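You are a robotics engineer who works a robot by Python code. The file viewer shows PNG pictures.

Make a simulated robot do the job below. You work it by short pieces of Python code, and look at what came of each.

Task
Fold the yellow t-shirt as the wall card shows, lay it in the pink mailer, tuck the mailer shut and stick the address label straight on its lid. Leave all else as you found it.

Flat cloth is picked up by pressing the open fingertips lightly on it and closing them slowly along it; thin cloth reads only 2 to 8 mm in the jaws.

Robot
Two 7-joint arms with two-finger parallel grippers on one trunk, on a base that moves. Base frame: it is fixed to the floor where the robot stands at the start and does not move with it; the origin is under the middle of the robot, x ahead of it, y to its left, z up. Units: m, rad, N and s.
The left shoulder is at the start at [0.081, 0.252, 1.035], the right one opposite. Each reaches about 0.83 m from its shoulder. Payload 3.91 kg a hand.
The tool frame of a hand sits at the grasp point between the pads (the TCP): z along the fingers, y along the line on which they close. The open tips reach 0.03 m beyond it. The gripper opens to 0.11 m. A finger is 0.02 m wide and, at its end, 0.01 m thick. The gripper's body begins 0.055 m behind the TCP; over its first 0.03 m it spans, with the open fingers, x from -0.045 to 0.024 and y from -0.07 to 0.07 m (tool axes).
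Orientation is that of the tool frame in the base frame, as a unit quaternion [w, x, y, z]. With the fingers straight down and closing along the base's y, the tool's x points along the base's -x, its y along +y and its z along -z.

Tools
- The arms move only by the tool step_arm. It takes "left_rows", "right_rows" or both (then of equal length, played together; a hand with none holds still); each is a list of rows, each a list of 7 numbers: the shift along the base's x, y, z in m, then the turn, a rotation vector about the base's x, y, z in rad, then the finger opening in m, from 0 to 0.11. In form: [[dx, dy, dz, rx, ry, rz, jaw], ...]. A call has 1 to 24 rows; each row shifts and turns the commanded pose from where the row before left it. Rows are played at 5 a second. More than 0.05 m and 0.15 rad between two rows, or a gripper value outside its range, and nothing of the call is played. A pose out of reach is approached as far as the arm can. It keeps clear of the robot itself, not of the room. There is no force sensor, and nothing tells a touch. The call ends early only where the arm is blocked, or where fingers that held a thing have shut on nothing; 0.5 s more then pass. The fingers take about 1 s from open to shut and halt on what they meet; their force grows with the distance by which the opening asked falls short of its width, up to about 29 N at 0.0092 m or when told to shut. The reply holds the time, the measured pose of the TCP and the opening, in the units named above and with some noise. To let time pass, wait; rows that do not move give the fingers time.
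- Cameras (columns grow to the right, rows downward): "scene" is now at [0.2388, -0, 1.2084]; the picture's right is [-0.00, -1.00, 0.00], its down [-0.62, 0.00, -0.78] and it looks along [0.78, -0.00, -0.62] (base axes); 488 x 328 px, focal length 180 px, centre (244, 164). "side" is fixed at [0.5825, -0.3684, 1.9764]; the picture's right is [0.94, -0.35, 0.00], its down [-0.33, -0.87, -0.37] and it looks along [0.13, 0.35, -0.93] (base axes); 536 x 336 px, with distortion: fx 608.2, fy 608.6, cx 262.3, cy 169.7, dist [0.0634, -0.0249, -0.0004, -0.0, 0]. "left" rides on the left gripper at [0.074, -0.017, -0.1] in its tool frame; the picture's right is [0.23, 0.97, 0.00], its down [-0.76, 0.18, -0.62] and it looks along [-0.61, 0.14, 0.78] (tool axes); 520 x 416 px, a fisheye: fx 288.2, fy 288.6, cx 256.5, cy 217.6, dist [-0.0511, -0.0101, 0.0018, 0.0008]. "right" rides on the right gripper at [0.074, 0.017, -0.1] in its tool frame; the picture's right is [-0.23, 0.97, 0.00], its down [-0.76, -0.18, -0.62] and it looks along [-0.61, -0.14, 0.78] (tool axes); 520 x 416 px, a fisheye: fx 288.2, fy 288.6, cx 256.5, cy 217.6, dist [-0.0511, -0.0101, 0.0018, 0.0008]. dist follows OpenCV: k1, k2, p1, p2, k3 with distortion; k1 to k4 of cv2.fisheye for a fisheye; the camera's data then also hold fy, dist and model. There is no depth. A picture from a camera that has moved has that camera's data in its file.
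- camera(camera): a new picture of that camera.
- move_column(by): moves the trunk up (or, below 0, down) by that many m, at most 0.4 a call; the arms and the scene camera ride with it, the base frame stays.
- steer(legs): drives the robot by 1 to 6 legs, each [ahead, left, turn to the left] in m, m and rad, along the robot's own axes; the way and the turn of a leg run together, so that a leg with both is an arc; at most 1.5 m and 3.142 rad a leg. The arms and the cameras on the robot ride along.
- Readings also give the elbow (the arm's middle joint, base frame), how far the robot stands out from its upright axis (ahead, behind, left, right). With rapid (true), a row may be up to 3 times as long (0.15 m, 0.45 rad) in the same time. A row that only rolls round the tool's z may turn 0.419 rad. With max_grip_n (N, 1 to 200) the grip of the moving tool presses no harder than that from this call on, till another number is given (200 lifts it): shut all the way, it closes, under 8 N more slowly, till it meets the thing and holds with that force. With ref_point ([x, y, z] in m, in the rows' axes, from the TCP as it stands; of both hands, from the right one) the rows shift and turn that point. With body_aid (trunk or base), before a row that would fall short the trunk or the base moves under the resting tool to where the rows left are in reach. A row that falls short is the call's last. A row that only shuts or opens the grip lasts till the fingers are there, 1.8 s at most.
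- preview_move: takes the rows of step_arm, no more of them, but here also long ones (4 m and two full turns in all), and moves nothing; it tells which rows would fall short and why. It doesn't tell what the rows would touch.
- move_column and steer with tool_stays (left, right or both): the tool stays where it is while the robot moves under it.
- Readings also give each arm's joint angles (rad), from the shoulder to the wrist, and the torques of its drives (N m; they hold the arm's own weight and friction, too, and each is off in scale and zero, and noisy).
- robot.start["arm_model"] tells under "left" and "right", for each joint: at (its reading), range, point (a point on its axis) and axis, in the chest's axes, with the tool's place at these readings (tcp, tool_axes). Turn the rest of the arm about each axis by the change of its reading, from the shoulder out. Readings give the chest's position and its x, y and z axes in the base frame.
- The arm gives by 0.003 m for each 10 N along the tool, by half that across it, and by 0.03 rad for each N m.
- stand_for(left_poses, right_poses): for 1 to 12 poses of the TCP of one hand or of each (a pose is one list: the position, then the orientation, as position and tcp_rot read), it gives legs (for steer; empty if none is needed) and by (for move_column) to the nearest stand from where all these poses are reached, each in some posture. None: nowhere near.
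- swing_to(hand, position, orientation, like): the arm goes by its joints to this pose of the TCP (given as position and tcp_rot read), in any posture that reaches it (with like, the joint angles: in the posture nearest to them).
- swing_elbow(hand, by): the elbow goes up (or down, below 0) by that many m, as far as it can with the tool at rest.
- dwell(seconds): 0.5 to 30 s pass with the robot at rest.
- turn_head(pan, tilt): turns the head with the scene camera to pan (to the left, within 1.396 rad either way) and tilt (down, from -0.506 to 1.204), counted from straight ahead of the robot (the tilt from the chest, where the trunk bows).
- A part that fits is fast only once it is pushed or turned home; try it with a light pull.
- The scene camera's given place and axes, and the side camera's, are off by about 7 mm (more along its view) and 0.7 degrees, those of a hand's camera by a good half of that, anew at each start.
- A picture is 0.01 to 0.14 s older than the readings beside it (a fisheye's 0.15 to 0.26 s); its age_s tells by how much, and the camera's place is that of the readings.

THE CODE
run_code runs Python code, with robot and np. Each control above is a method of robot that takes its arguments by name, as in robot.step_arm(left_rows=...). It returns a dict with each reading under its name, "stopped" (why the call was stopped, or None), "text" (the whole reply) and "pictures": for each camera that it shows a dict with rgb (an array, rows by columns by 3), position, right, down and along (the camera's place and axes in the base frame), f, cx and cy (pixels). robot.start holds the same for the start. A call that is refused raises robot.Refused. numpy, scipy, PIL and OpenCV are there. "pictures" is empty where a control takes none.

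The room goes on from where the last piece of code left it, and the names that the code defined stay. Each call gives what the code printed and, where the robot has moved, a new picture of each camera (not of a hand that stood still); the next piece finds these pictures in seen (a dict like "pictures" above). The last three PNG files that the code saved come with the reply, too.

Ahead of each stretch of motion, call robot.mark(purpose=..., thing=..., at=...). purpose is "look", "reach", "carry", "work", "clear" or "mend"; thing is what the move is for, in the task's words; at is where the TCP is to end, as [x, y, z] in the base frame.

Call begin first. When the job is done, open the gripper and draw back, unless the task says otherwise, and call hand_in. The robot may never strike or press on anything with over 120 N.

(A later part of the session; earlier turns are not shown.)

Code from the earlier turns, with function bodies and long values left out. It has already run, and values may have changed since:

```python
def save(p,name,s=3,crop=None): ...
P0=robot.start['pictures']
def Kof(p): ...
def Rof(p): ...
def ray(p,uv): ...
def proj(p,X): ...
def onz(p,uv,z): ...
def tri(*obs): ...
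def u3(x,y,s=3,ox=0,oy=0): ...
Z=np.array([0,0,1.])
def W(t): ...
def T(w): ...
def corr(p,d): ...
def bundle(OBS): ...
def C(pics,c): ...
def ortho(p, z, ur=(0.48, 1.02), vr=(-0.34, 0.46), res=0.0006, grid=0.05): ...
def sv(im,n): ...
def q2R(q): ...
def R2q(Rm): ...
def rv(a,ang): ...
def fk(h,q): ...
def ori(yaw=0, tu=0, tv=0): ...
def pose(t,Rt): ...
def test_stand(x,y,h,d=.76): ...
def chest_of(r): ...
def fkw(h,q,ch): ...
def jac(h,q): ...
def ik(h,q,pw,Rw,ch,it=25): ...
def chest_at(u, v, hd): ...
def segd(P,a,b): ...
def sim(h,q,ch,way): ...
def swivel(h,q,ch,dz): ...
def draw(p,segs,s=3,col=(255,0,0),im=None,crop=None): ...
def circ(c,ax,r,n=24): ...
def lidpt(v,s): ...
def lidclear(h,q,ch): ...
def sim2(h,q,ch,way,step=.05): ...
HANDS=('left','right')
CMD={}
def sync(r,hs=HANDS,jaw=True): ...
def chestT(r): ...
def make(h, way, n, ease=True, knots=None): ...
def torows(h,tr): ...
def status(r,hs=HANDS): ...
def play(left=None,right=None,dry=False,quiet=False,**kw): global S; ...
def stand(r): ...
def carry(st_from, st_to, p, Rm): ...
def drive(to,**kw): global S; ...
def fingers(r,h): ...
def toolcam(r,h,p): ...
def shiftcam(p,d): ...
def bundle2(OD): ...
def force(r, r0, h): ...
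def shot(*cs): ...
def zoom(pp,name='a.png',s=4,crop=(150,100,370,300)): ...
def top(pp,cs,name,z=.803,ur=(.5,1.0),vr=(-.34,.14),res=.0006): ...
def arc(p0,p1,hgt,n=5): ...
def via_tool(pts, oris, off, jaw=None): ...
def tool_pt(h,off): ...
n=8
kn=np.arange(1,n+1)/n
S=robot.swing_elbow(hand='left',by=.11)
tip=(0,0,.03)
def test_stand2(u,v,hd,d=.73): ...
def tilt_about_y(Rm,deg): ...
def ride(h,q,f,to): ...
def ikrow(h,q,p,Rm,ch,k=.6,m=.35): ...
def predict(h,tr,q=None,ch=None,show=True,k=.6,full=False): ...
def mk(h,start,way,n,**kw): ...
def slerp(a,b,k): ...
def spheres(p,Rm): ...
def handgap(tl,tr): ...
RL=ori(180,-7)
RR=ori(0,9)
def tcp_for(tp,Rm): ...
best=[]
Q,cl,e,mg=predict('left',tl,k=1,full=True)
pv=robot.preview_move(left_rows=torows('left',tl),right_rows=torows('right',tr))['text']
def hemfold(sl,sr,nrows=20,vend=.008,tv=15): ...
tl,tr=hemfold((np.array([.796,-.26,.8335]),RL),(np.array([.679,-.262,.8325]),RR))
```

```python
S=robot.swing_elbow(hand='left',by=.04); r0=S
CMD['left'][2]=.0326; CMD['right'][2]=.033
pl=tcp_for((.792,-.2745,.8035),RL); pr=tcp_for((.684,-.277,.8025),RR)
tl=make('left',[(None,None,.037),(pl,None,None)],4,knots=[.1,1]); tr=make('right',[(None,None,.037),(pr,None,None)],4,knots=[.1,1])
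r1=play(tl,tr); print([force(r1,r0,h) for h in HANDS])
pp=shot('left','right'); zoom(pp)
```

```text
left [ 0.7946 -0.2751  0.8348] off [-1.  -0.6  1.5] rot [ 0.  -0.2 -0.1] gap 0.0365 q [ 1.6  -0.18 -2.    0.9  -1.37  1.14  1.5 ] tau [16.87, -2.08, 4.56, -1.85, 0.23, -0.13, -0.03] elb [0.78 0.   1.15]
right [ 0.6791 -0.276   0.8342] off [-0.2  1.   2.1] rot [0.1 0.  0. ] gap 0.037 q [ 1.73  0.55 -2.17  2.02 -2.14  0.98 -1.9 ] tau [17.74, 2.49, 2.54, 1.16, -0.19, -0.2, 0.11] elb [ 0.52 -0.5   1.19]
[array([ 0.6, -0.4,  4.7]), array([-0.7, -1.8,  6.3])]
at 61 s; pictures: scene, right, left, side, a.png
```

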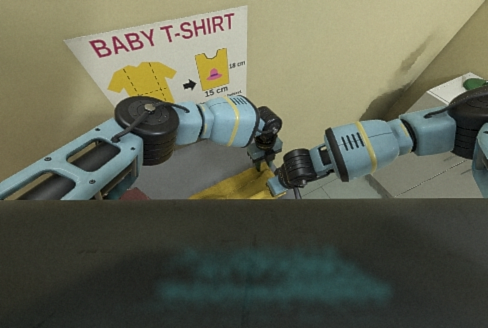

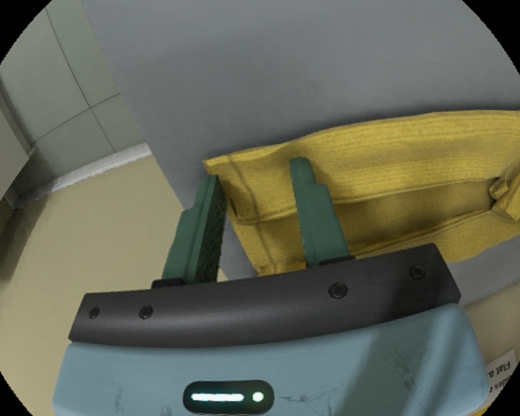

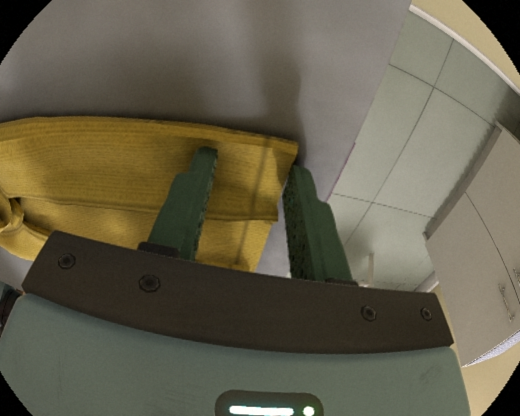

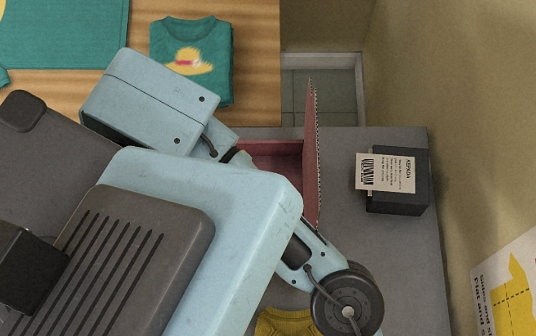

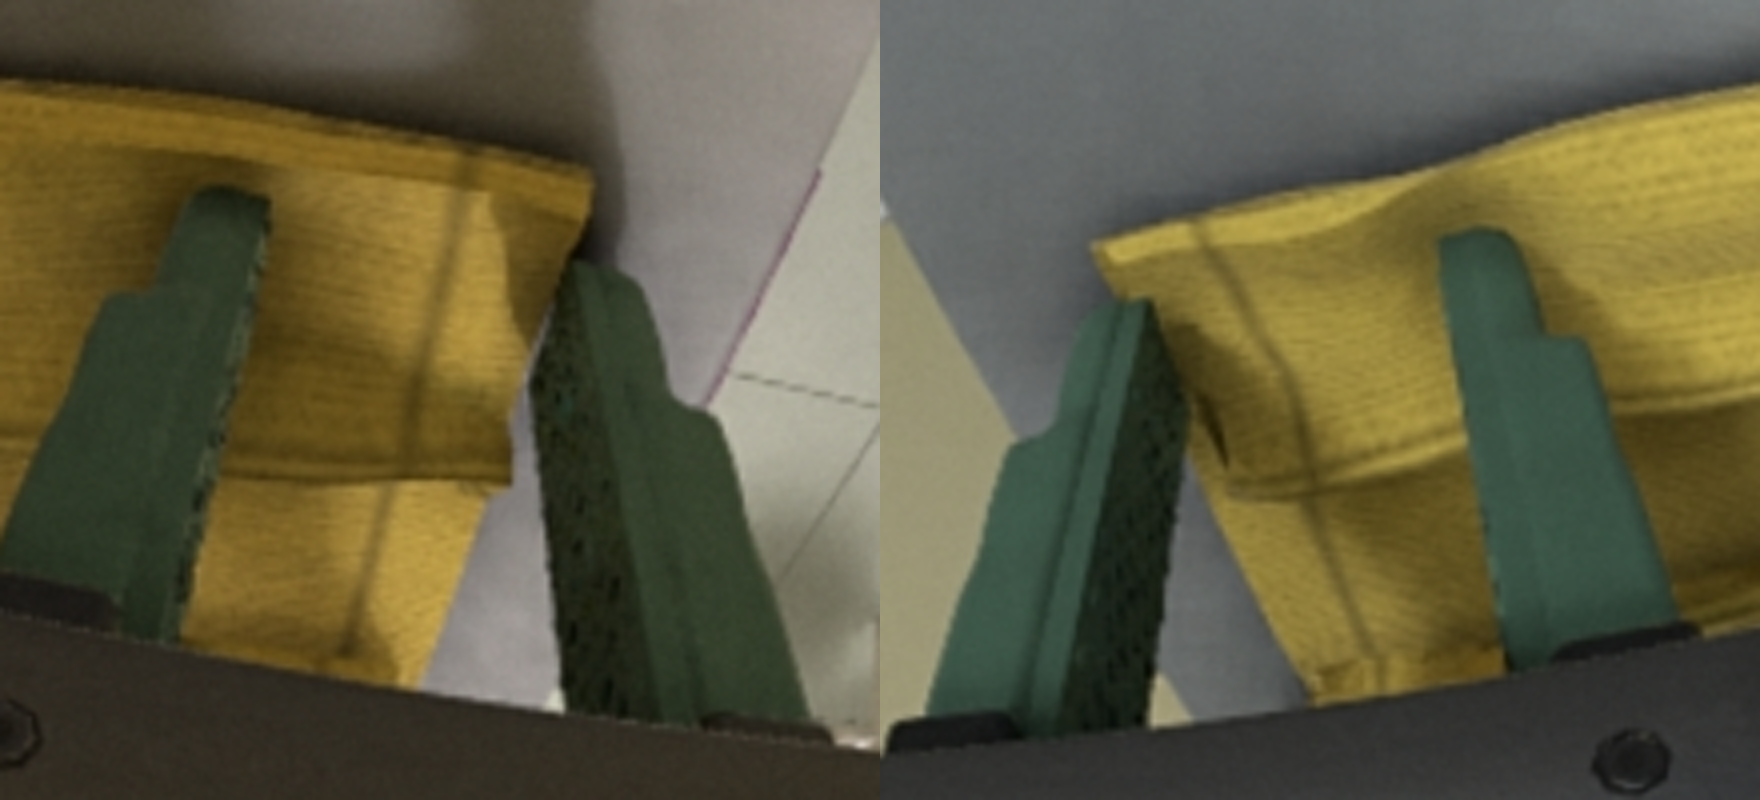

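```python
robot.mark(purpose='work',thing='hem of the yellow t-shirt',at=list(W([.73,.005,.875])))
RL2=ori(180,-7,3)
tl=make('left',[(tcp_for((.792,-.272,.8025),RL2),RL2,.0317),(tcp_for((.792,-.2595,.803),RL2),RL2,0.)],7,ease=False,knots=[1/7,1])
tr=make('right',[(pr+[0,.015,0],None,0.)],7,ease=False)
tl.append(tl[-1]); tr.append(tr[-1]); r2=play(tl,tr)
pp=shot('left','right'); zoom(pp); top(pp,['left','right'],'b.png',ur=(.6,.9),z=.806)
```

```text
left [ 0.7939 -0.2619  0.8343] off [-1.8 -0.8  1.6] rot [-0.3 -0.3 -0.1] gap 0.0081 q [ 1.63 -0.17 -2.05  0.94 -1.33  1.16  1.52] tau [16.85, -2.15, 4.49, -2.93, 0.13, 0.05, -0.05] elb [0.79 0.   1.16]
right [ 0.6789 -0.2618  0.8338] off [-0.4  0.2  1.7] rot [-0.1 -0.1 -0.1] gap 0.0062 q [ 1.71  0.52 -2.16  2.03 -2.15  1.   -1.85] tau [17.19, 2.71, 2.47, 1.76, -0.07, -0.18, 0.12] elb [ 0.53 -0.5   1.18]
at 65 s; pictures: scene, right, left, side, a.png, b.png
```

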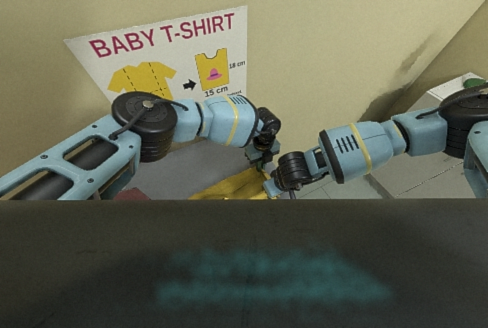

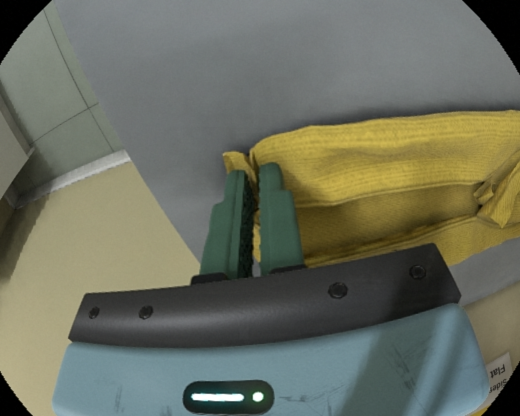

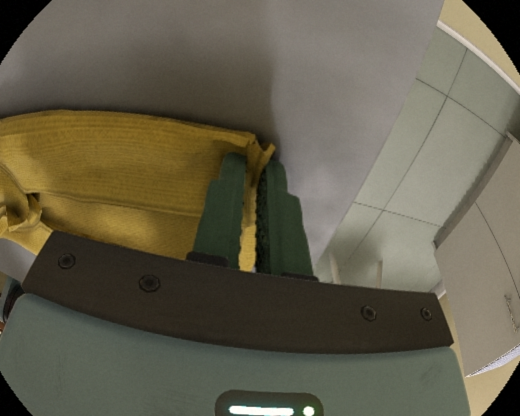

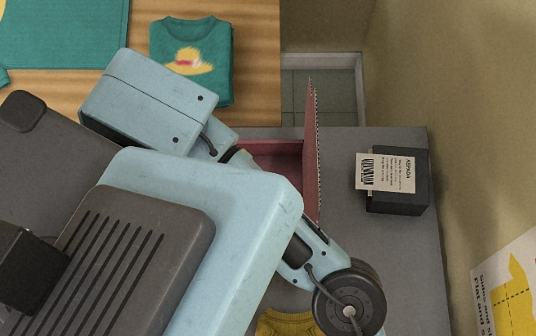

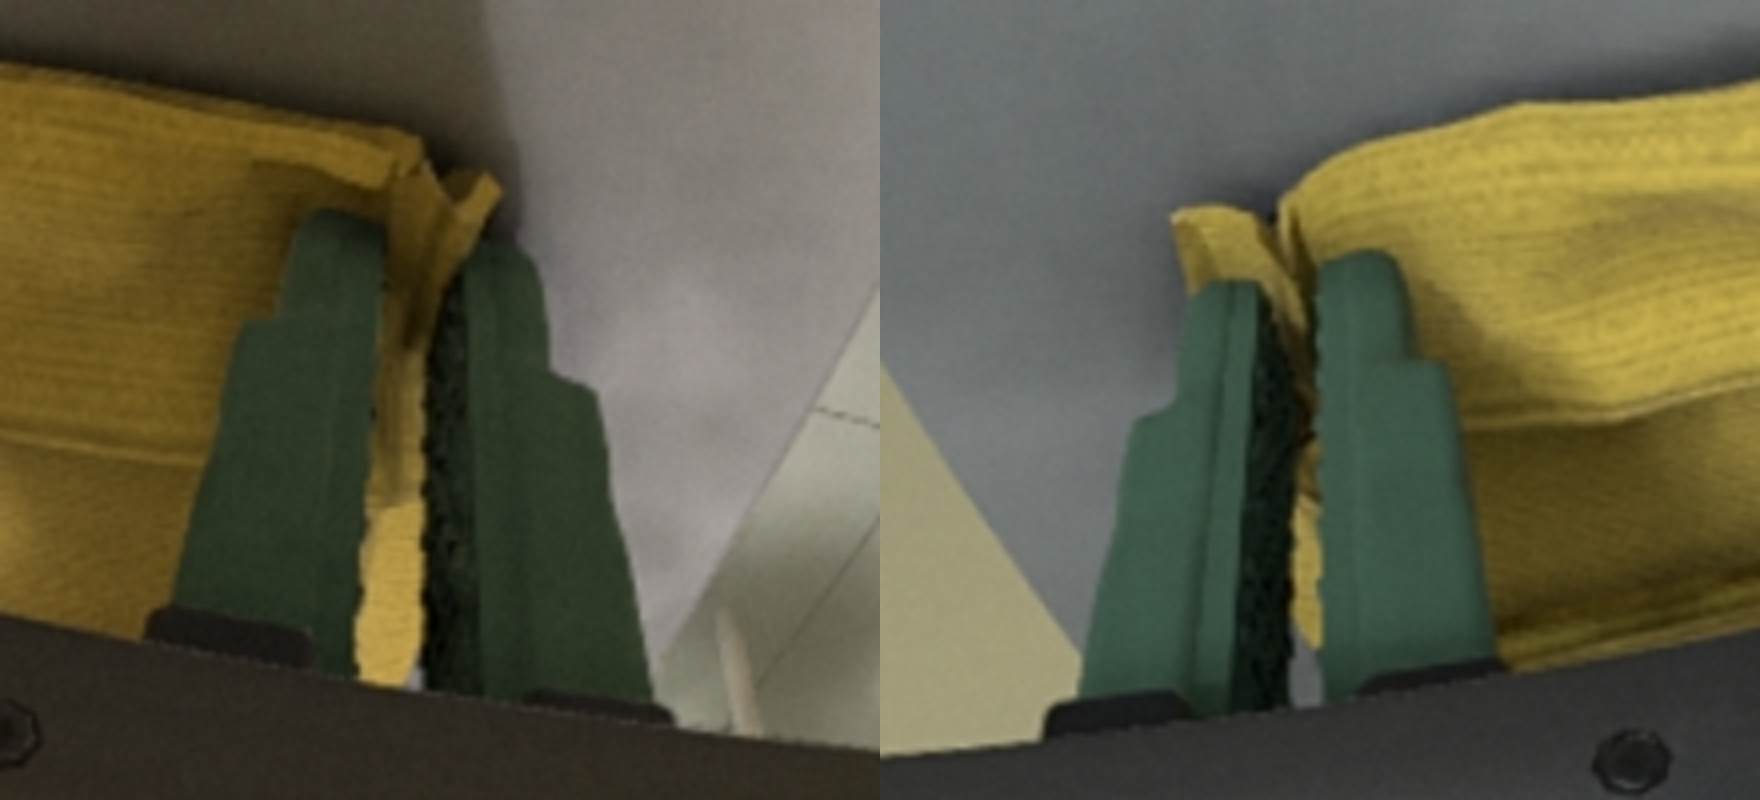

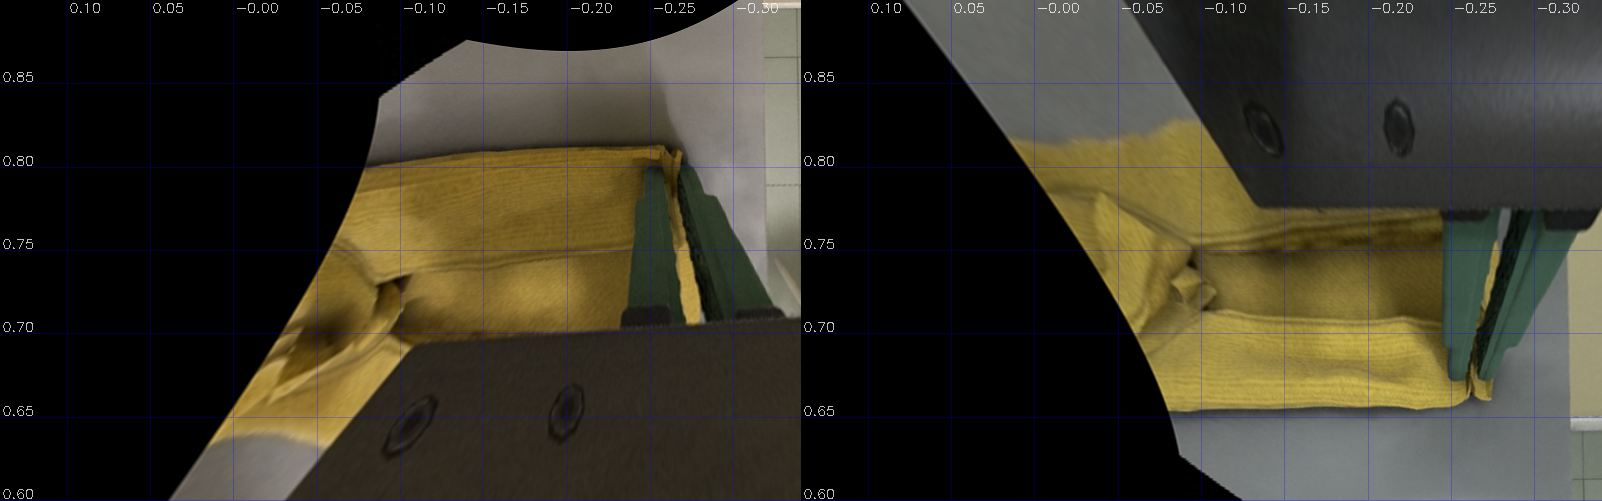

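```python
def hemfold(sl,sr,nrows=20,vend=.0,tv=14):
    wl=via_tool(arc(sl[0]+sl[1]@np.array(tip),(.780,vend+.002,.848),.098,n),[ori(180+2*k,-7,3+(tv-3)*k) for k in kn],tip)
    wr=via_tool(arc(sr[0]+sr[1]@np.array(tip),(.671,vend-.002,.846),.098,n),[ori(2*k,9,tv*k) for k in kn],tip)
    return mk('left',sl,wl,nrows,knots=kn),mk('right',sr,wr,nrows,knots=kn)
tl,tr=hemfold(CMD['left'],CMD['right'])
print(handgap(tl,tr).min()); Q,cl,e,mg=predict('left',tl,k=1,full=True); predict('right',tr,k=1)
pv=robot.preview_move(left_rows=torows('left',tl),right_rows=torows('right',tr))['text']; print(pv)
if pv.startswith('every') and cl>.018:
    play(tl,tr); pp=shot('left','right','side','scene'); top(pp,['left','right'],'b.png',ur=(.6,.9),z=.815)
```

```text
0.039
left q [ 1.88  0.46 -2.2   1.93 -1.53  1.18  1.9 ] err 0.0001 margin 0.24 lid 0.027 step 0.12 elbow [0.87 0.2  1.23]
right q [ 1.62 -0.02 -1.98  1.97 -2.13  1.06 -1.45] err 0.0001 margin 0.31 lid 0.088 step 0.08 elbow [ 0.63 -0.35  1.15]
every row is in reach
left [ 0.7829 -0.0053  0.8765] off [-0.8 -0.1 -0.4] rot [ 0.1 -0.2 -0.3] gap 0.008 q [ 1.9   0.44 -2.23  1.93 -1.51  1.15  1.9 ] tau [16.29, -0.48, 5.97, -0.84, 0.15, -0.05, -0.03] elb [0.87 0.19 1.24]
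right [ 0.6661 -0.009   0.8753] off [-0.2  0.1  0.5] rot [ 0.1  0.2 -0. ] gap 0.0039 q [ 1.62 -0.02 -1.98  1.97 -2.12  1.06 -1.44] tau [17.31, 1.18, 3.78, 1.49, -0.19, -0.34, 0.06] elb [ 0.63 -0.35  1.15]
at 71 s; pictures: scene, right, left, side, b.png
```

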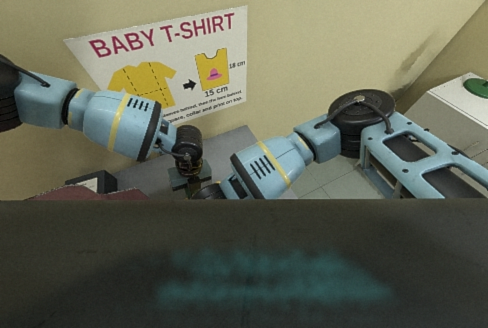

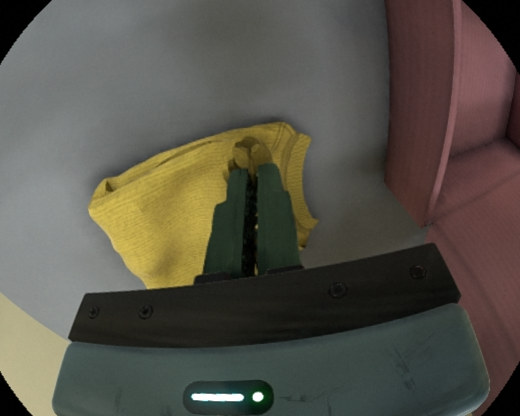

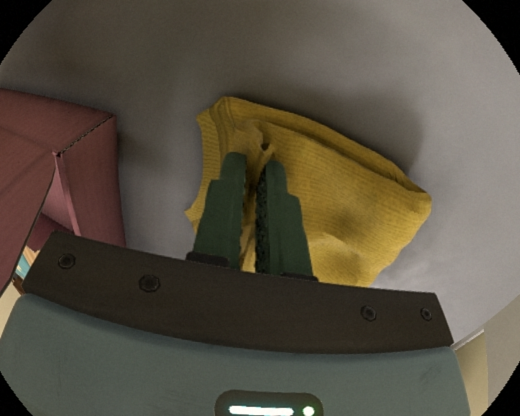

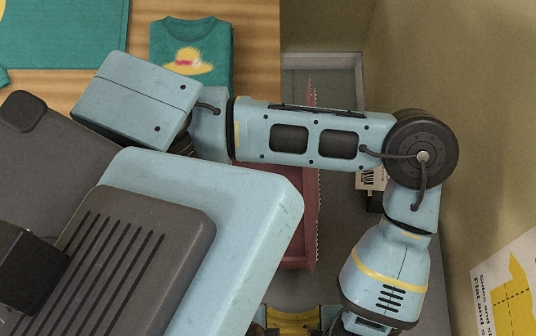

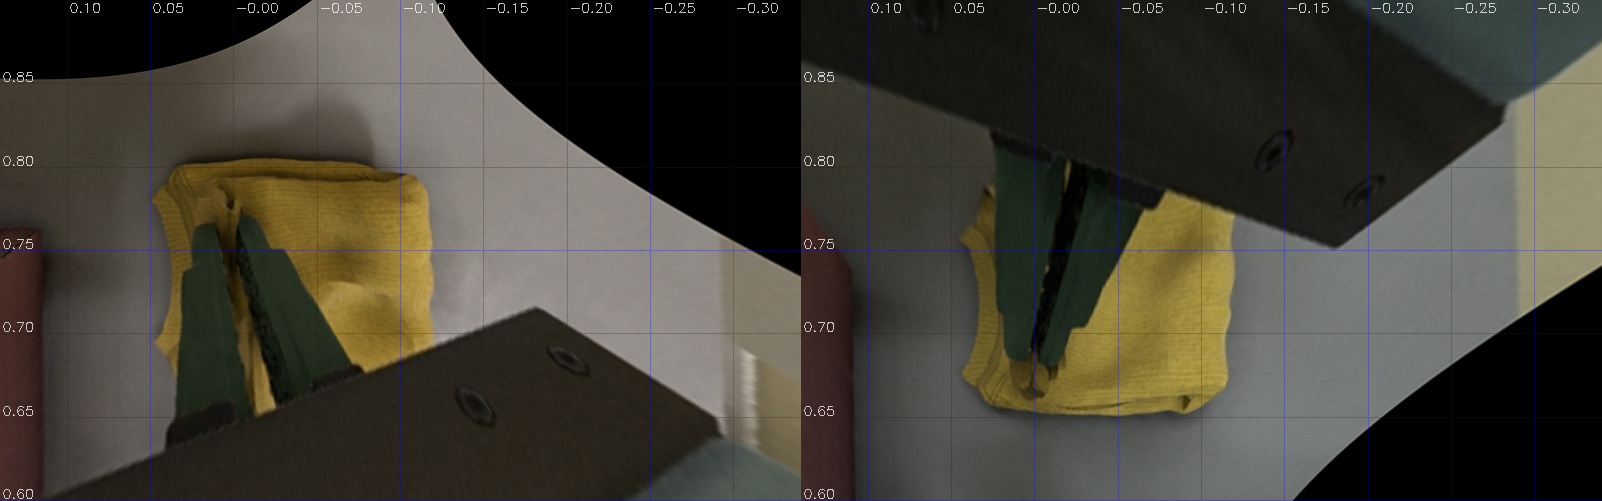

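```python
def wp(tp,Rm,j=None): return (tcp_for(tp,Rm),Rm,j)
wl=[wp((.781,.004,.835),ori(182,-7,15),0.),wp((.781,.014,.834),ori(182,-7,18),.02),wp((.781,.028,.832),ori(182,-7,22),.026),wp((.781,.02,.875),ori(182,-7,20),.026)]
wr=[wp((.672,.001,.833),ori(2,9,14),0.),wp((.672,.012,.831),ori(2,9,14),.018),wp((.672,.030,.828),ori(2,9,14),.026),wp((.672,.018,.872),ori(2,9,18),.026)]
k4=[2/11,5/11,8/11,1]
tl=make('left',wl,11,knots=k4,ease=False); tr=make('right',wr,11,knots=k4,ease=False)
print(handgap(tl,tr).min()); Q,cl,e,mg=predict('left',tl,k=1,full=True); predict('right',tr,k=1)
pv=robot.preview_move(left_rows=torows('left',tl),right_rows=torows('right',tr))['text']; print(pv)
if pv.startswith('every') and cl>.015:
    robot.mark(purpose='clear',thing='hem of the yellow t-shirt',at=list(W([.73,.01,.9])))
    play(tl,tr); pp=shot('left','right','side','scene'); top(pp,['left','right'],'b.png',ur=(.6,.9),z=.815); zoom({h:pp[h] for h in HANDS},s=3,crop=(110,40,410,300))
```

```text
0.04
left q [ 1.92  0.47 -2.18  1.95 -1.46  1.31  1.9 ] err 0.0001 margin 0.33 lid 0.020 step 0.04 elbow [0.87 0.2  1.25]
right q [ 1.61 -0.01 -1.91  2.   -2.11  1.07 -1.45] err 0.0001 margin 0.30 lid 0.075 step 0.06 elbow [ 0.63 -0.35  1.15]
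every row is in reach
left [0.783  0.0093 0.9027] off [-1.6 -0.5 -0.3] rot [ 0.   0.1 -0.3] gap 0.0267 q [ 1.91  0.46 -2.18  1.95 -1.46  1.31  1.9 ] tau [15.71, -0.27, 6.29, -1.3, 0.35, 0.16, -0.1] elb [0.87 0.2  1.25]
right [0.6667 0.0095 0.9004] off [-0.6  0.6  0.2] rot [0.1 0.2 0. ] gap 0.0262 q [ 1.63 -0.02 -1.92  1.99 -2.1   1.04 -1.44] tau [18.23, 1.84, 4.22, 1.44, -0.14, -0.29, 0.03] elb [ 0.63 -0.35  1.16]
at 74 s; pictures: scene, right, left, side, b.png, a.png
```

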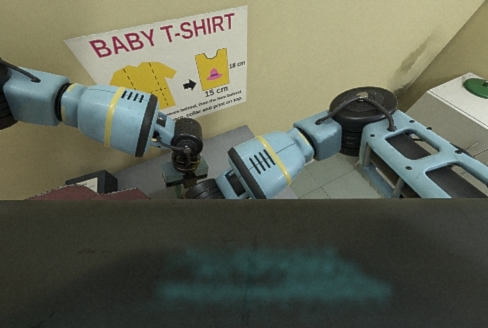

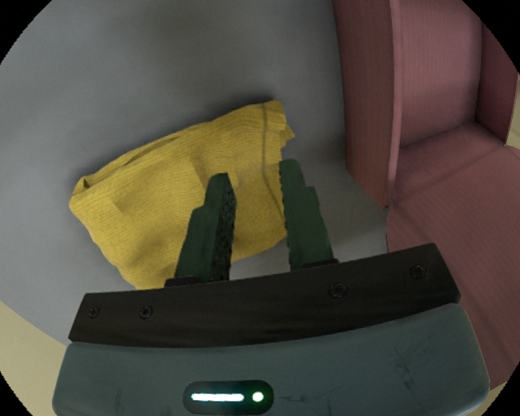

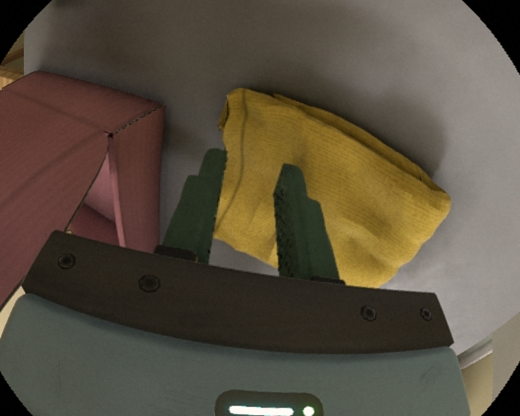

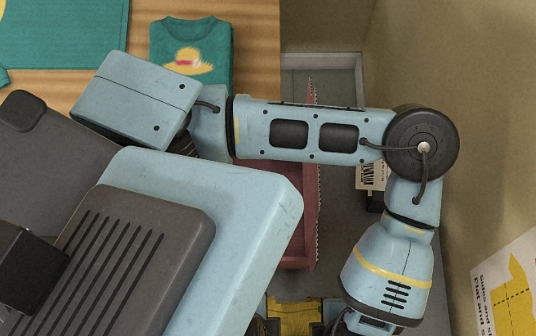

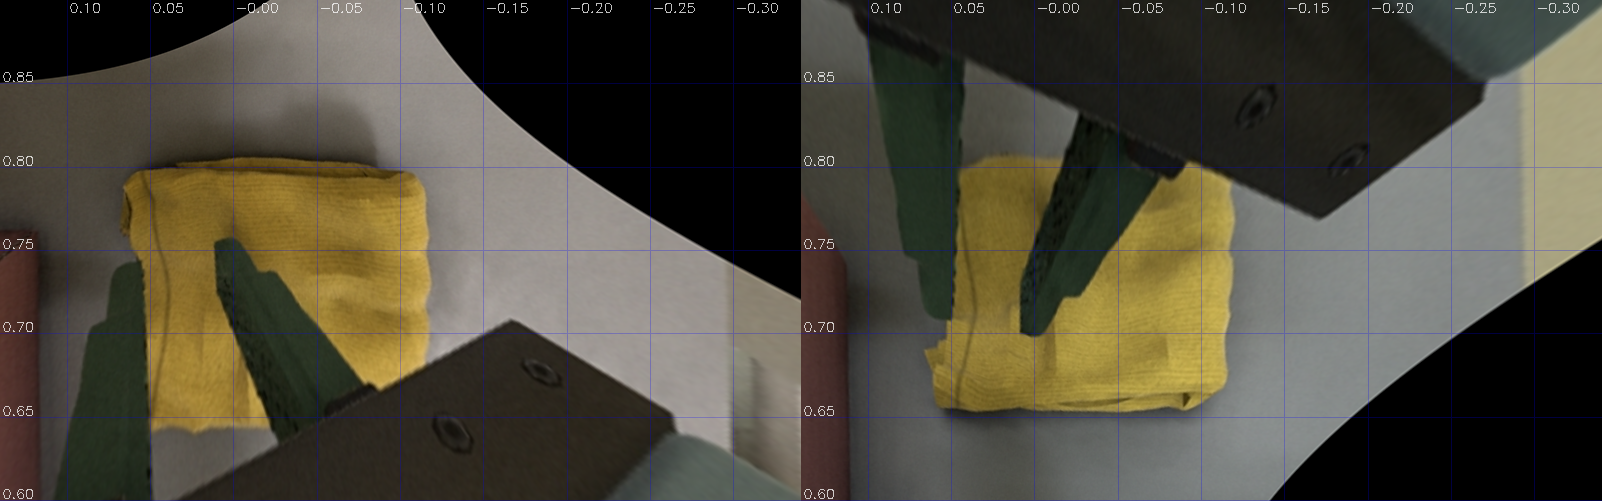

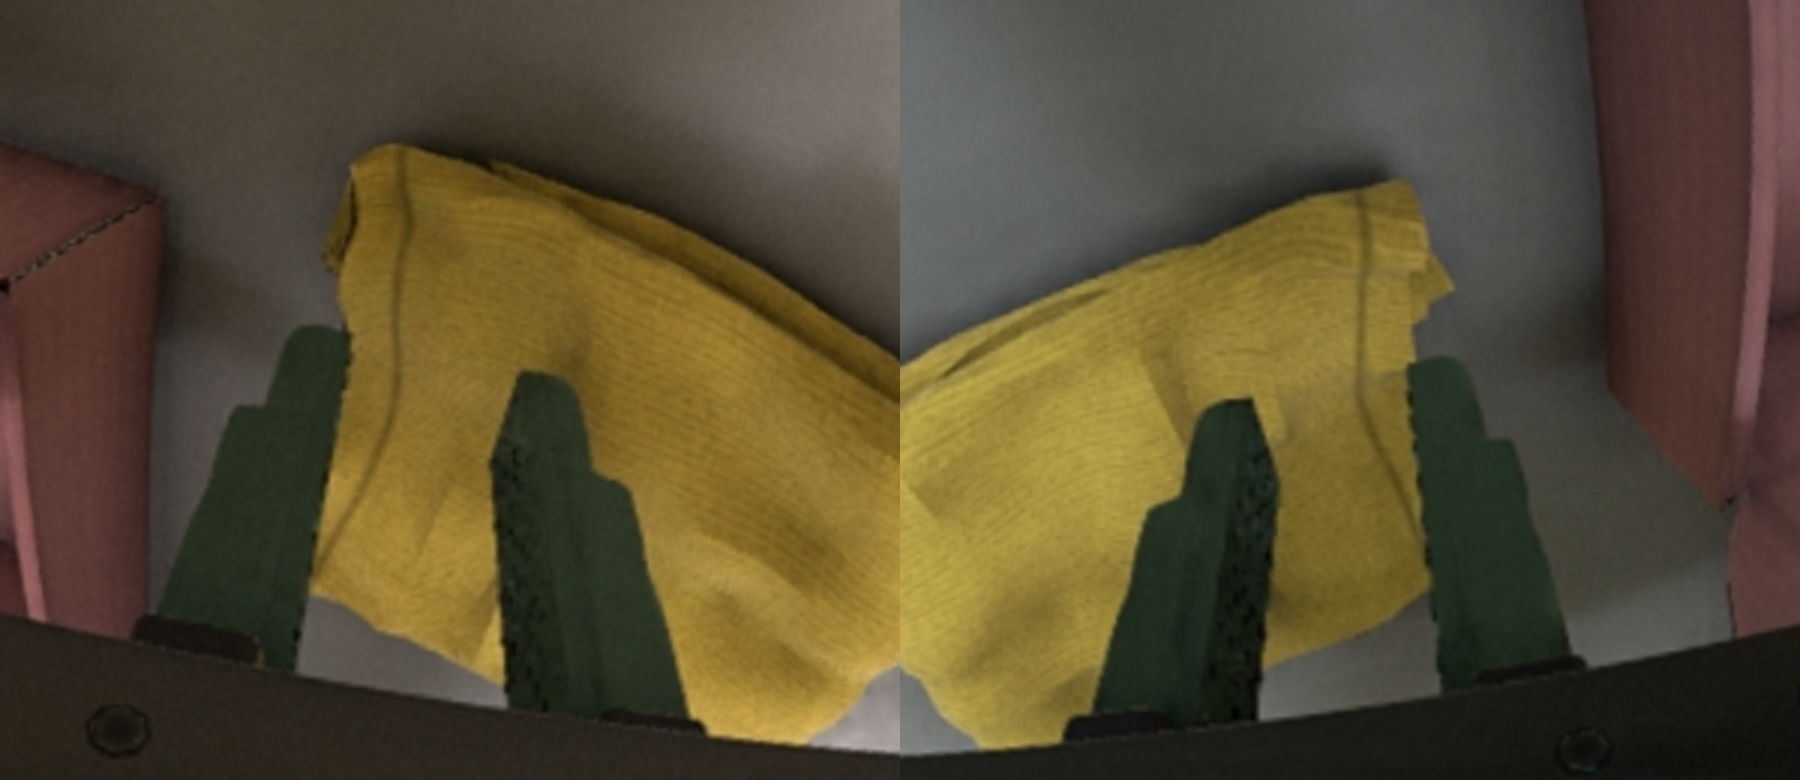

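```python
P7=pp
f=stand(S)
for dh in(30,45):
  for a in(-4,-3,-2):
    row=[]
    for b in(0,1,2):
        t=np.array([f[0],f[1],0])+rv(Z,np.radians(f[2]))@np.array([a*.075,b*.075,0])
        row.append('(%.3f %.3f)->%s'%(t[0],t[1],str(test_stand2(t[0],t[1],f[2]+dh,.77)).replace('np.float64','')))
    print(round(f[2]+dh),*row)
RP=ori(0,0,50)
t0_=make('right',[((.68,-.09,.93),ori(0,6,30),.04),(tcp_for((.728,-.125,.86),RP),RP,.055)],10); q0=predict('right',t0_,k=1)[-1]
def staysim(h,q,f,to,p,Rm):
    for a in np.linspace(0,1,12): q,e=ikrow(h,q,p,Rm,chest_at(*(np.array(f)*(1-a)+np.array(to)*a)),1)
    return q,e
for D in[(.27,.15,0),(.27,.19,8),(.26,.2,15),(.29,.17,15),(.24,.22,5)]:
    cb=chest_at(*D); q,e=staysim('right',q0,f,D,*t0_[-1][:2]); print(D,q.round(2),e)
    t=mk('right',t0_[-1],[wp((.728,-.10,.81),RP)],4); q=predict('right',t,q,cb,k=1)[-1]
    t=mk('right',t[-1],[wp((.72,-.06,.93),ori(0,0,25)),wp((.67,0.0,1.04),ori(0,0,0)),wp((.655,.17,1.03),ori(0,0,-15)),wp((.655,.25,.95),ori(0,0,-32)),wp((.655,.32,.835),ori(0,0,-40))],24); predict('right',t,q,cb,k=1)
```

```text
4 (0.138 0.134)->((0.138), (0.134), 4, 0.0) (0.171 0.201)->((0.171), (0.201), 4, 0.0) (0.204 0.269)->None
4 (0.206 0.101)->((0.206), (0.101), 4, 0.0) (0.239 0.168)->((0.239), (0.168), 4, 0.0) (0.272 0.236)->((0.272), (0.236), 4, 0.0)
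4 (0.273 0.068)->((0.273), (0.068), 4, 0.0) (0.306 0.135)->((0.306), (0.135), 4, 0.0) (0.339 0.203)->None
19 (0.138 0.134)->None (0.171 0.201)->None (0.204 0.269)->None
19 (0.206 0.101)->None (0.239 0.168)->None (0.272 0.236)->None
19 (0.273 0.068)->None (0.306 0.135)->None (0.339 0.203)->None
right q [ 1.37  0.53 -1.69  1.69 -1.15  0.79 -2.82] err 0.0001 margin 0.19 lid 0.089 step 0.29 elbow [ 0.5  -0.48  1.1 ]
(0.27, 0.15, 0) [ 0.71  0.84 -0.55  1.42 -1.34  1.36 -3.  ] 0.0029277606579441056
right q [ 0.62  0.64 -0.36  1.33 -1.56  1.44 -3.  ] err 0.0081 margin 0.00 lid 0.198 step 0.09 elbow [ 0.42 -0.29  0.99]
right q [ 1.19 -0.4  -1.69  0.03 -2.35  1.58 -2.41] err 0.3606 margin 0.00 lid -0.051 step 0.45 elbow [0.53 0.06 1.05]
(0.27, 0.19, 8) [ 0.36  0.8   0.04  1.47 -1.48  1.58 -3.  ] 0.006843052763520766
right q [ 0.36  0.7  -0.01  1.39 -1.57  1.53 -3.  ] err 0.0138 margin 0.00 lid 0.198 step 0.06 elbow [ 0.42 -0.26  0.98]
right q [ 1.31 -0.4  -1.64  0.49 -2.17  1.97 -1.88] err 0.1589 margin 0.00 lid -0.009 step 0.30 elbow [0.56 0.14 1.09]
(0.26, 0.2, 15) [ 0.17  0.75  0.34  1.49 -1.53  1.67 -3.  ] 0.009200817771428787
right q [ 0.18  0.7   0.24  1.43 -1.57  1.57 -3.  ] err 0.0163 margin 0.00 lid 0.198 step 0.05 elbow [ 0.42 -0.25  0.98]
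right q [ 1.5  -0.4  -2.03  0.65 -1.61  1.83 -1.74] err 0.0157 margin 0.00 lid 0.049 step 0.35 elbow [0.58 0.18 1.13]
(0.29, 0.17, 15) [-0.01  0.84  0.28  1.67 -1.41  1.46 -3.  ] 0.0027487984563057824
right q [ 0.07  0.68  0.24  1.6  -1.57  1.5  -3.  ] err 0.0083 margin 0.00 lid 0.198 step 0.08 elbow [ 0.42 -0.28  0.98]
right q [ 1.37 -0.4  -1.76  0.54 -1.94  1.95 -1.76] err 0.0747 margin 0.00 lid 0.005 step 0.40 elbow [0.59 0.15 1.1 ]
(0.24, 0.22, 5) [ 0.61  0.74 -0.06  1.2  -1.56  1.69 -3.  ] 0.0177731259273954
right q [ 0.61  0.69 -0.16  1.13 -1.57  1.58 -3.  ] err 0.0251 margin 0.00 lid 0.198 step 0.04 elbow [ 0.43 -0.23  1.  ]
right q [ 1.33 -0.4  -1.65  0.48 -2.19  1.94 -1.97] err 0.1625 margin 0.00 lid -0.002 step 0.24 elbow [0.53 0.15 1.09]
at 74 s; pictures: scene, side
```

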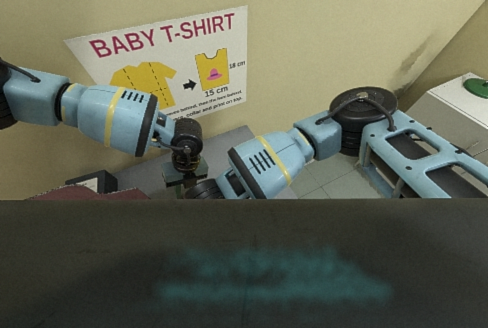

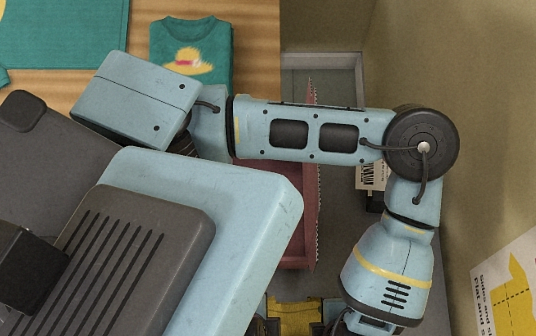

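```python
RP=ori(-180,0,50)
tr=make('right',[((.665,-.075,.925),ori(-22,7,20),.034),((.685,-.16,.93),ori(-85,3,28),.044),((.715,-.19,.905),ori(-145,0,42),.052),(tcp_for((.729,-.135,.862),RP),RP,.055)],24,ease=False,knots=[.14,.48,.8,1])
tl=make('left',[((.795,-.005,.96),ori(172,-8,18),.03),((.775,0,1.04),ori(130,-5,10),.03),((.72,0.02,1.10),ori(80,0,4),.03),((.68,.05,1.12),ori(50,0,0),.03)],24,ease=False,knots=[.14,.48,.8,1])
print(handgap(tl,tr)); Ql=predict('left',tl,k=1); q0=predict('right',tr,k=1)[-1]
print([np.linalg.norm(np.array(torows(h,t))[:,3:6],axis=1).max() for h,t in(('left',tl),('right',tr))])
for D in[(.27,.13,0),(.27,.16,2),(.26,.19,3),(.30,.15,3)]:
    cb=chest_at(*D); q,e=staysim('right',q0,f,D,*tr[-1][:2]); print(D,q.round(2),round(e,4),'left ride %.3f'%ride('left',Ql[-1],f,D),carry(D,f,*tl[-1][:2])[0])
    t=mk('right',tr[-1],[wp((.728,-.10,.81),RP)],4); q=predict('right',t,q,cb,k=1)[-1]
    t=mk('right',t[-1],[wp((.72,-.08,.93),ori(-180,0,22)),wp((.68,-.05,1.04),ori(-150,0,0)),wp((.65,.08,1.075),ori(-60,0,0)),wp((.655,.24,1.06),ori(0,0,5)),wp((.655,.30,.96),ori(0,0,22)),wp((.655,.188,.84),ori(0,0,35))],44); predict('right',t,q,cb,k=1)
```

```text
[0.042 0.041 0.034 0.028 0.028 0.033 0.044 0.06  0.078 0.075 0.075 0.079 0.09  0.098 0.102 0.116 0.137 0.164 0.193 0.206 0.217 0.223 0.227 0.232]
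left q [ 2.23  0.8  -1.61  2.51 -1.2   1.46 -0.04] err 0.0365 margin 0.00 lid 0.030 step 0.09 elbow [0.85 0.31 1.33]
right q [ 1.34  0.55 -1.63  1.68 -1.17  0.84  0.32] err 0.0000 margin 0.36 lid 0.094 step 0.10 elbow [ 0.5  -0.49  1.09]
[np.float64(0.1155043886814383), np.float64(0.14063925090797189)]
(0.27, 0.13, 0) [ 1.23  1.04 -1.42  1.44 -0.85  1.   -0.05] 0.0 left ride 0.088 [0.4935 0.2926 1.12  ]
right q [ 1.16  0.93 -1.45  1.37 -0.87  0.91 -0.09] err 0.0001 margin 1.02 lid 0.199 step 0.04 elbow [ 0.48 -0.37  1.1 ]
right q [ 1.39  0.41 -1.7   1.76 -1.9   0.77 -1.79] err 0.0000 margin 0.37 lid 0.051 step 0.14 elbow [ 0.58 -0.23  1.1 ]
(0.27, 0.16, 2) [ 1.2   1.12 -1.41  1.42 -0.8   1.04 -0.13] 0.0 left ride 0.084 [0.4877 0.3303 1.12  ]
right q [ 1.13  1.01 -1.43  1.35 -0.81  0.94 -0.17] err 0.0001 margin 0.99 lid 0.199 step 0.04 elbow [ 0.47 -0.35  1.11]
right q [ 1.35  0.54 -1.65  1.84 -1.92  0.78 -1.81] err 0.0000 margin 0.37 lid 0.051 step 0.14 elbow [ 0.58 -0.23  1.09]
(0.26, 0.19, 3) [ 1.19  1.14 -1.39  1.32 -0.76  1.11 -0.21] 0.0 left ride 0.082 [0.4747 0.3641 1.12  ]
right q [ 1.13  1.03 -1.41  1.27 -0.76  1.02 -0.25] err 0.0001 margin 0.91 lid 0.199 step 0.04 elbow [ 0.47 -0.32  1.11]
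right q [ 1.32  0.64 -1.61  1.86 -1.87  0.79 -1.91] err 0.0000 margin 0.34 lid 0.051 step 0.13 elbow [ 0.56 -0.22  1.09]
(0.3, 0.15, 3) [ 1.16  1.22 -1.42  1.58 -0.79  0.94 -0.12] 0.0 left ride 0.079 [0.5147 0.3241 1.12  ]
right q [ 1.1   1.1  -1.45  1.51 -0.81  0.84 -0.15] err 0.0001 margin 0.94 lid 0.199 step 0.04 elbow [ 0.49 -0.38  1.12]
right q [ 1.33  0.55 -1.68  1.94 -2.05  0.78 -1.66] err 0.0000 margin 0.29 lid 0.049 step 0.14 elbow [ 0.61 -0.24  1.09]
at 74 s; pictures: none, as the robot has not moved
```

```python
D=(.27,.17,2)
print('left wall',T(onz(C(P0,'side'),u3(960,207),0)),'wood legs',T(onz(C(P0,'side'),u3(115,660),0)))
tl=make('left',[((.795,-.005,.95),ori(172,-8,18),.03),((.79,-.012,1.01),ori(130,-4,10),.03),((.772,-.012,1.05),ori(85,0,4),.03),((.755,-.005,1.07),ori(55,0,0),.03)],24,ease=False,knots=[.14,.48,.8,1])
print(handgap(tl,tr).min()); Ql,cl,e,mg=predict('left',tl,k=1,full=True); rc=ride('left',Ql[-1],f,D); print(rc)
pv=robot.preview_move(left_rows=torows('left',tl),right_rows=torows('right',tr))['text']; print(pv)
if pv.startswith('every') and cl>.018 and rc>.03:
    robot.mark(purpose='reach',thing='folded yellow t-shirt',at=list(W([.728,-.12,.835])))
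    play(tl,tr); P8=shot('right','left')
    drive(D,tool_stays='right'); pp=shot('left','right','side','scene'); top(pp,['right','scene'],'b.png',ur=(.6,.9),z=.815)
```

```text
left wall [0.8765 1.063  0.    ] wood legs [-0.0889  0.4679  0.    ]
0.023
left q [ 2.14  0.72 -1.81  2.33 -1.41  1.39 -0.16] err 0.0000 margin 0.19 lid 0.029 step 0.10 elbow [0.86 0.28 1.31]
0.016031295092232757
every row is in reach
at 74 s; pictures: scene, side
```

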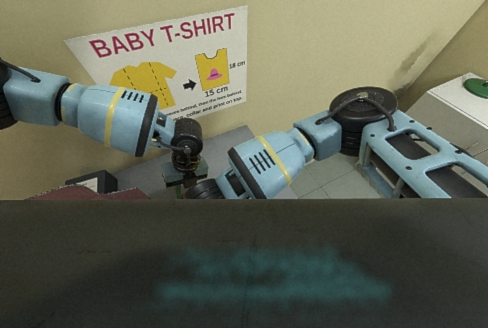

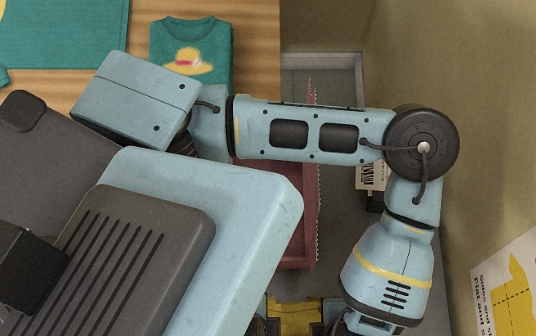

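```python
def arcstands(f,to,m=14):
    w=np.radians(to[2]-f[2]) or 1e-6; d=(rv(Z,-np.radians(f[2]))@np.array([to[0]-f[0],to[1]-f[1],0]))[:2]
    Vm=lambda a:np.array([[np.sin(a),-(1-np.cos(a))],[1-np.cos(a),np.sin(a)]])/w
    tw=np.linalg.solve(Vm(w),d); out=[]
    for a in np.linspace(0,1,m):
        x=rv(Z,np.radians(f[2]))@np.r_[Vm(w*a)@tw,0]; out.append((f[0]+x[0],f[1]+x[1],f[2]+np.degrees(w*a)))
    return out
def ride(h,q,f,to): return min(lidclear(h,q,chest_at(*s)) for s in arcstands(f,to))
print(np.round(arcstands(f,D,5),3))
tl=make('left',[((.795,-.005,.95),ori(172,-8,18),.03),((.785,-.018,1.01),ori(130,-4,10),.03),((.755,-.025,1.06),ori(80,0,4),.03),((.725,-.025,1.09),ori(40,0,0),.03)],24,ease=False,knots=[.14,.48,.8,1])
print(handgap(tl,tr).min()); Ql,cl,e,mg=predict('left',tl,k=1,full=True); rc=ride('left',Ql[-1],f,D); print(rc)
pv=robot.preview_move(left_rows=torows('left',tl),right_rows=torows('right',tr))['text']; print(pv)
if pv.startswith('every') and cl>.018 and rc>.03:
    robot.mark(purpose='reach',thing='folded yellow t-shirt',at=list(W([.728,-.12,.835])))
    play(tl,tr); P8=shot('right','left')
    drive(D,tool_stays='right'); pp=shot('left','right','side','scene'); top(pp,['right','scene'],'b.png',ur=(.6,.9),z=.815)
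```

```text
[[  0.408   0.002 -26.046]
 [  0.381   0.05  -19.034]
 [  0.349   0.094 -12.023]
 [  0.312   0.135  -5.011]
 [  0.27    0.17    2.   ]]
0.023
left q [ 2.14  0.62 -1.72  2.33 -1.35  1.42 -0.31] err 0.0000 margin 0.18 lid 0.029 step 0.13 elbow [0.86 0.25 1.32]
0.04722247352409198
every row is in reach
left [ 0.7242 -0.0254  1.0899] off [-0.8 -0.4 -0.1] rot [-0.2 -0.1 -0.4] gap 0.0298 q [ 2.15  0.62 -1.73  2.34 -1.35  1.41 -0.32] tau [13.23, -1.24, 6.8, -3.38, 0.24, -0.23, -0.07] elb [0.86 0.25 1.32]
right [ 0.7283 -0.1573  0.8814] off [-0.7  0.7  0.1] rot [-0.1  0.1 -0.1] gap 0.0542 q [ 1.36  0.55 -1.65  1.69 -1.17  0.83  0.33] tau [21.28, 3.28, 3.9, 2.69, 0.31, -0.42, 0.05] elb [ 0.5  -0.49  1.09]
stand [0.2687 0.166  2.2011] None
left [0.5624 0.2918 1.0899] off [0. 0. 0.] rot [0. 0. 0.] gap 0.0298 q [ 2.15  0.61 -1.73  2.34 -1.35  1.41 -0.31] tau [13.04, -1.15, 6.75, -3.14, 0.14, -0.25, -0.11] elb [0.56 0.6  1.32]
right [ 0.7293 -0.1608  0.8817] off [0. 0. 0.] rot [0. 0. 0.] gap 0.0542 q [ 1.19  1.13 -1.39  1.39 -0.79  1.06 -0.15] tau [16.83, 8.73, 3.84, 0.51, 0.55, 0.04, 0.1] elb [ 0.46 -0.37  1.14]
at 84 s; pictures: scene, right, left, side, b.png
```

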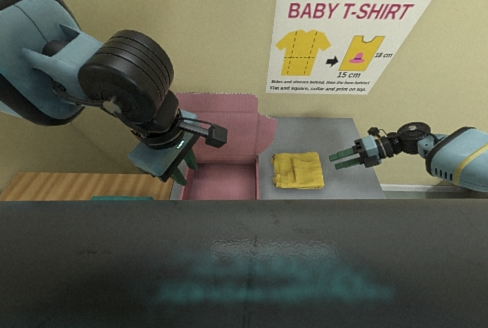

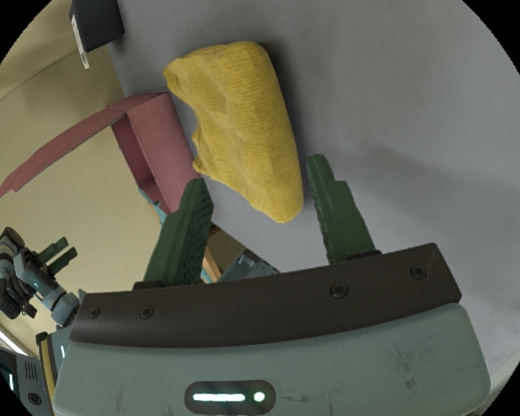

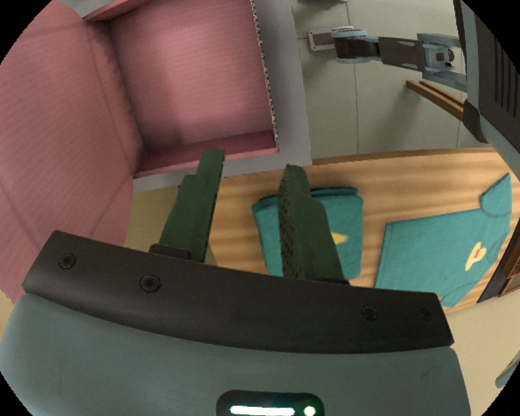

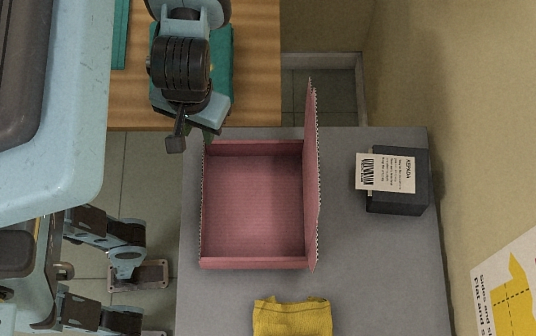

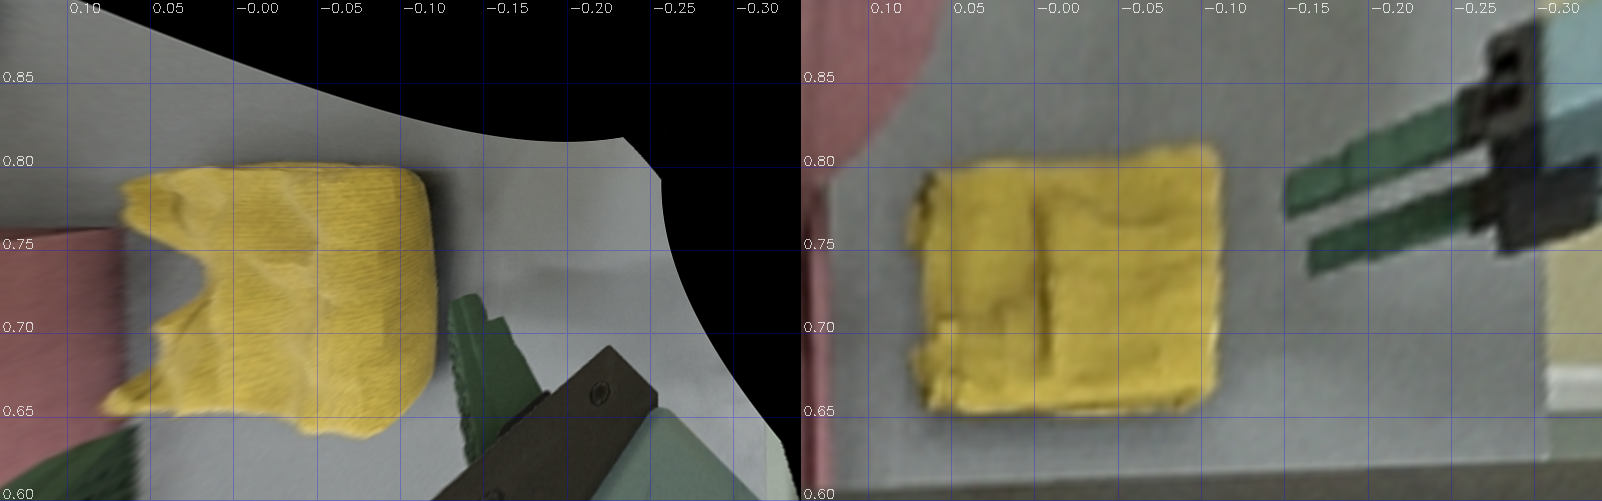

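```python
P9=pp; CMD['right'][2]=.0542
tr=make('right',[wp((.729,-.122,.8345),RP),wp((.729,-.0956,.8297),RP)],8)
tl=make('left',[((.56,.47,1.03),ori(0),.03)],8)
predict('left',tl,k=1); predict('right',tr,k=1); r0=S
r1=play(tl,tr); print(force(r1,r0,'right')); pp=shot('right','scene'); zoom({'right':pp['right']},s=5,crop=(130,40,370,290)); save(pp['scene'],'b.png',8,(260,120,420,200))
```

```text
left q [ 2.04  1.26 -1.86  2.44 -1.59  1.47 -2.01] err 0.0001 margin 0.06 lid 0.134 step 0.34 elbow [0.4  0.73 1.25]
right q [ 1.16  1.04 -1.42  1.39 -0.82  0.96 -0.13] err 0.0001 margin 0.95 lid 0.193 step 0.02 elbow [ 0.47 -0.35  1.12]
Traceback (most recent call last):
  File "code60", line 6, in <module>
    r1=play(tl,tr); print(force(r1,r0,'right')); pp=shot('right','scene'); zoom({'right':pp['right']},s=5,crop=(130,40,370,290)); save(pp['scene'],'b.png',8,(260,120,420,200))
  File "code15", line 49, in play
    assert m<=.05 and w<=.15,(k,m,w)
           ^^^^^^^^^^^^^^^^^
AssertionError: ('left_rows', np.float64(0.036191161930388016), np.float64(0.2279602672475986))
at 84 s; pictures: none, as the robot has not moved
```

```python
tl=make('left',[((.60,.52,1.10),ori(85),.03)],8)
predict('left',tl,k=1); r0=S
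r1=play(tl,tr); print(force(r1,r0,'right')); pp=shot('right','scene'); zoom({'right':pp['right']},s=5,crop=(130,40,370,290)); save(pp['scene'],'b.png',8,(260,120,420,200))
```

```text
left q [ 2.22  1.31 -1.81  2.24 -1.4   1.62 -0.77] err 0.0000 margin 0.14 lid 0.119 step 0.15 elbow [0.38 0.74 1.27]
left [0.6007 0.5197 1.1002] off [ 0.7 -0.3  0.2] rot [ 0.1  0.1 -0.4] gap 0.0298 q [ 2.18  1.31 -1.77  2.24 -1.41  1.64 -0.78] tau [9.41, -5.07, 6.88, -2.21, 0.07, -0.15, 0.01] elb [0.38 0.74 1.27]
right [ 0.7293 -0.1195  0.8484] off [ 0.3 -1.  -0.6] rot [ 0.1 -0.  -0.2] gap 0.0542 q [ 1.15  1.04 -1.41  1.4  -0.82  0.96 -0.13] tau [17.67, 8.3, 3.72, 1.37, 0.52, -0.08, 0.1] elb [ 0.47 -0.35  1.12]
[ 0.5 -1.  -1.4]
at 86 s; pictures: scene, right, left, side, a.png, b.png
```

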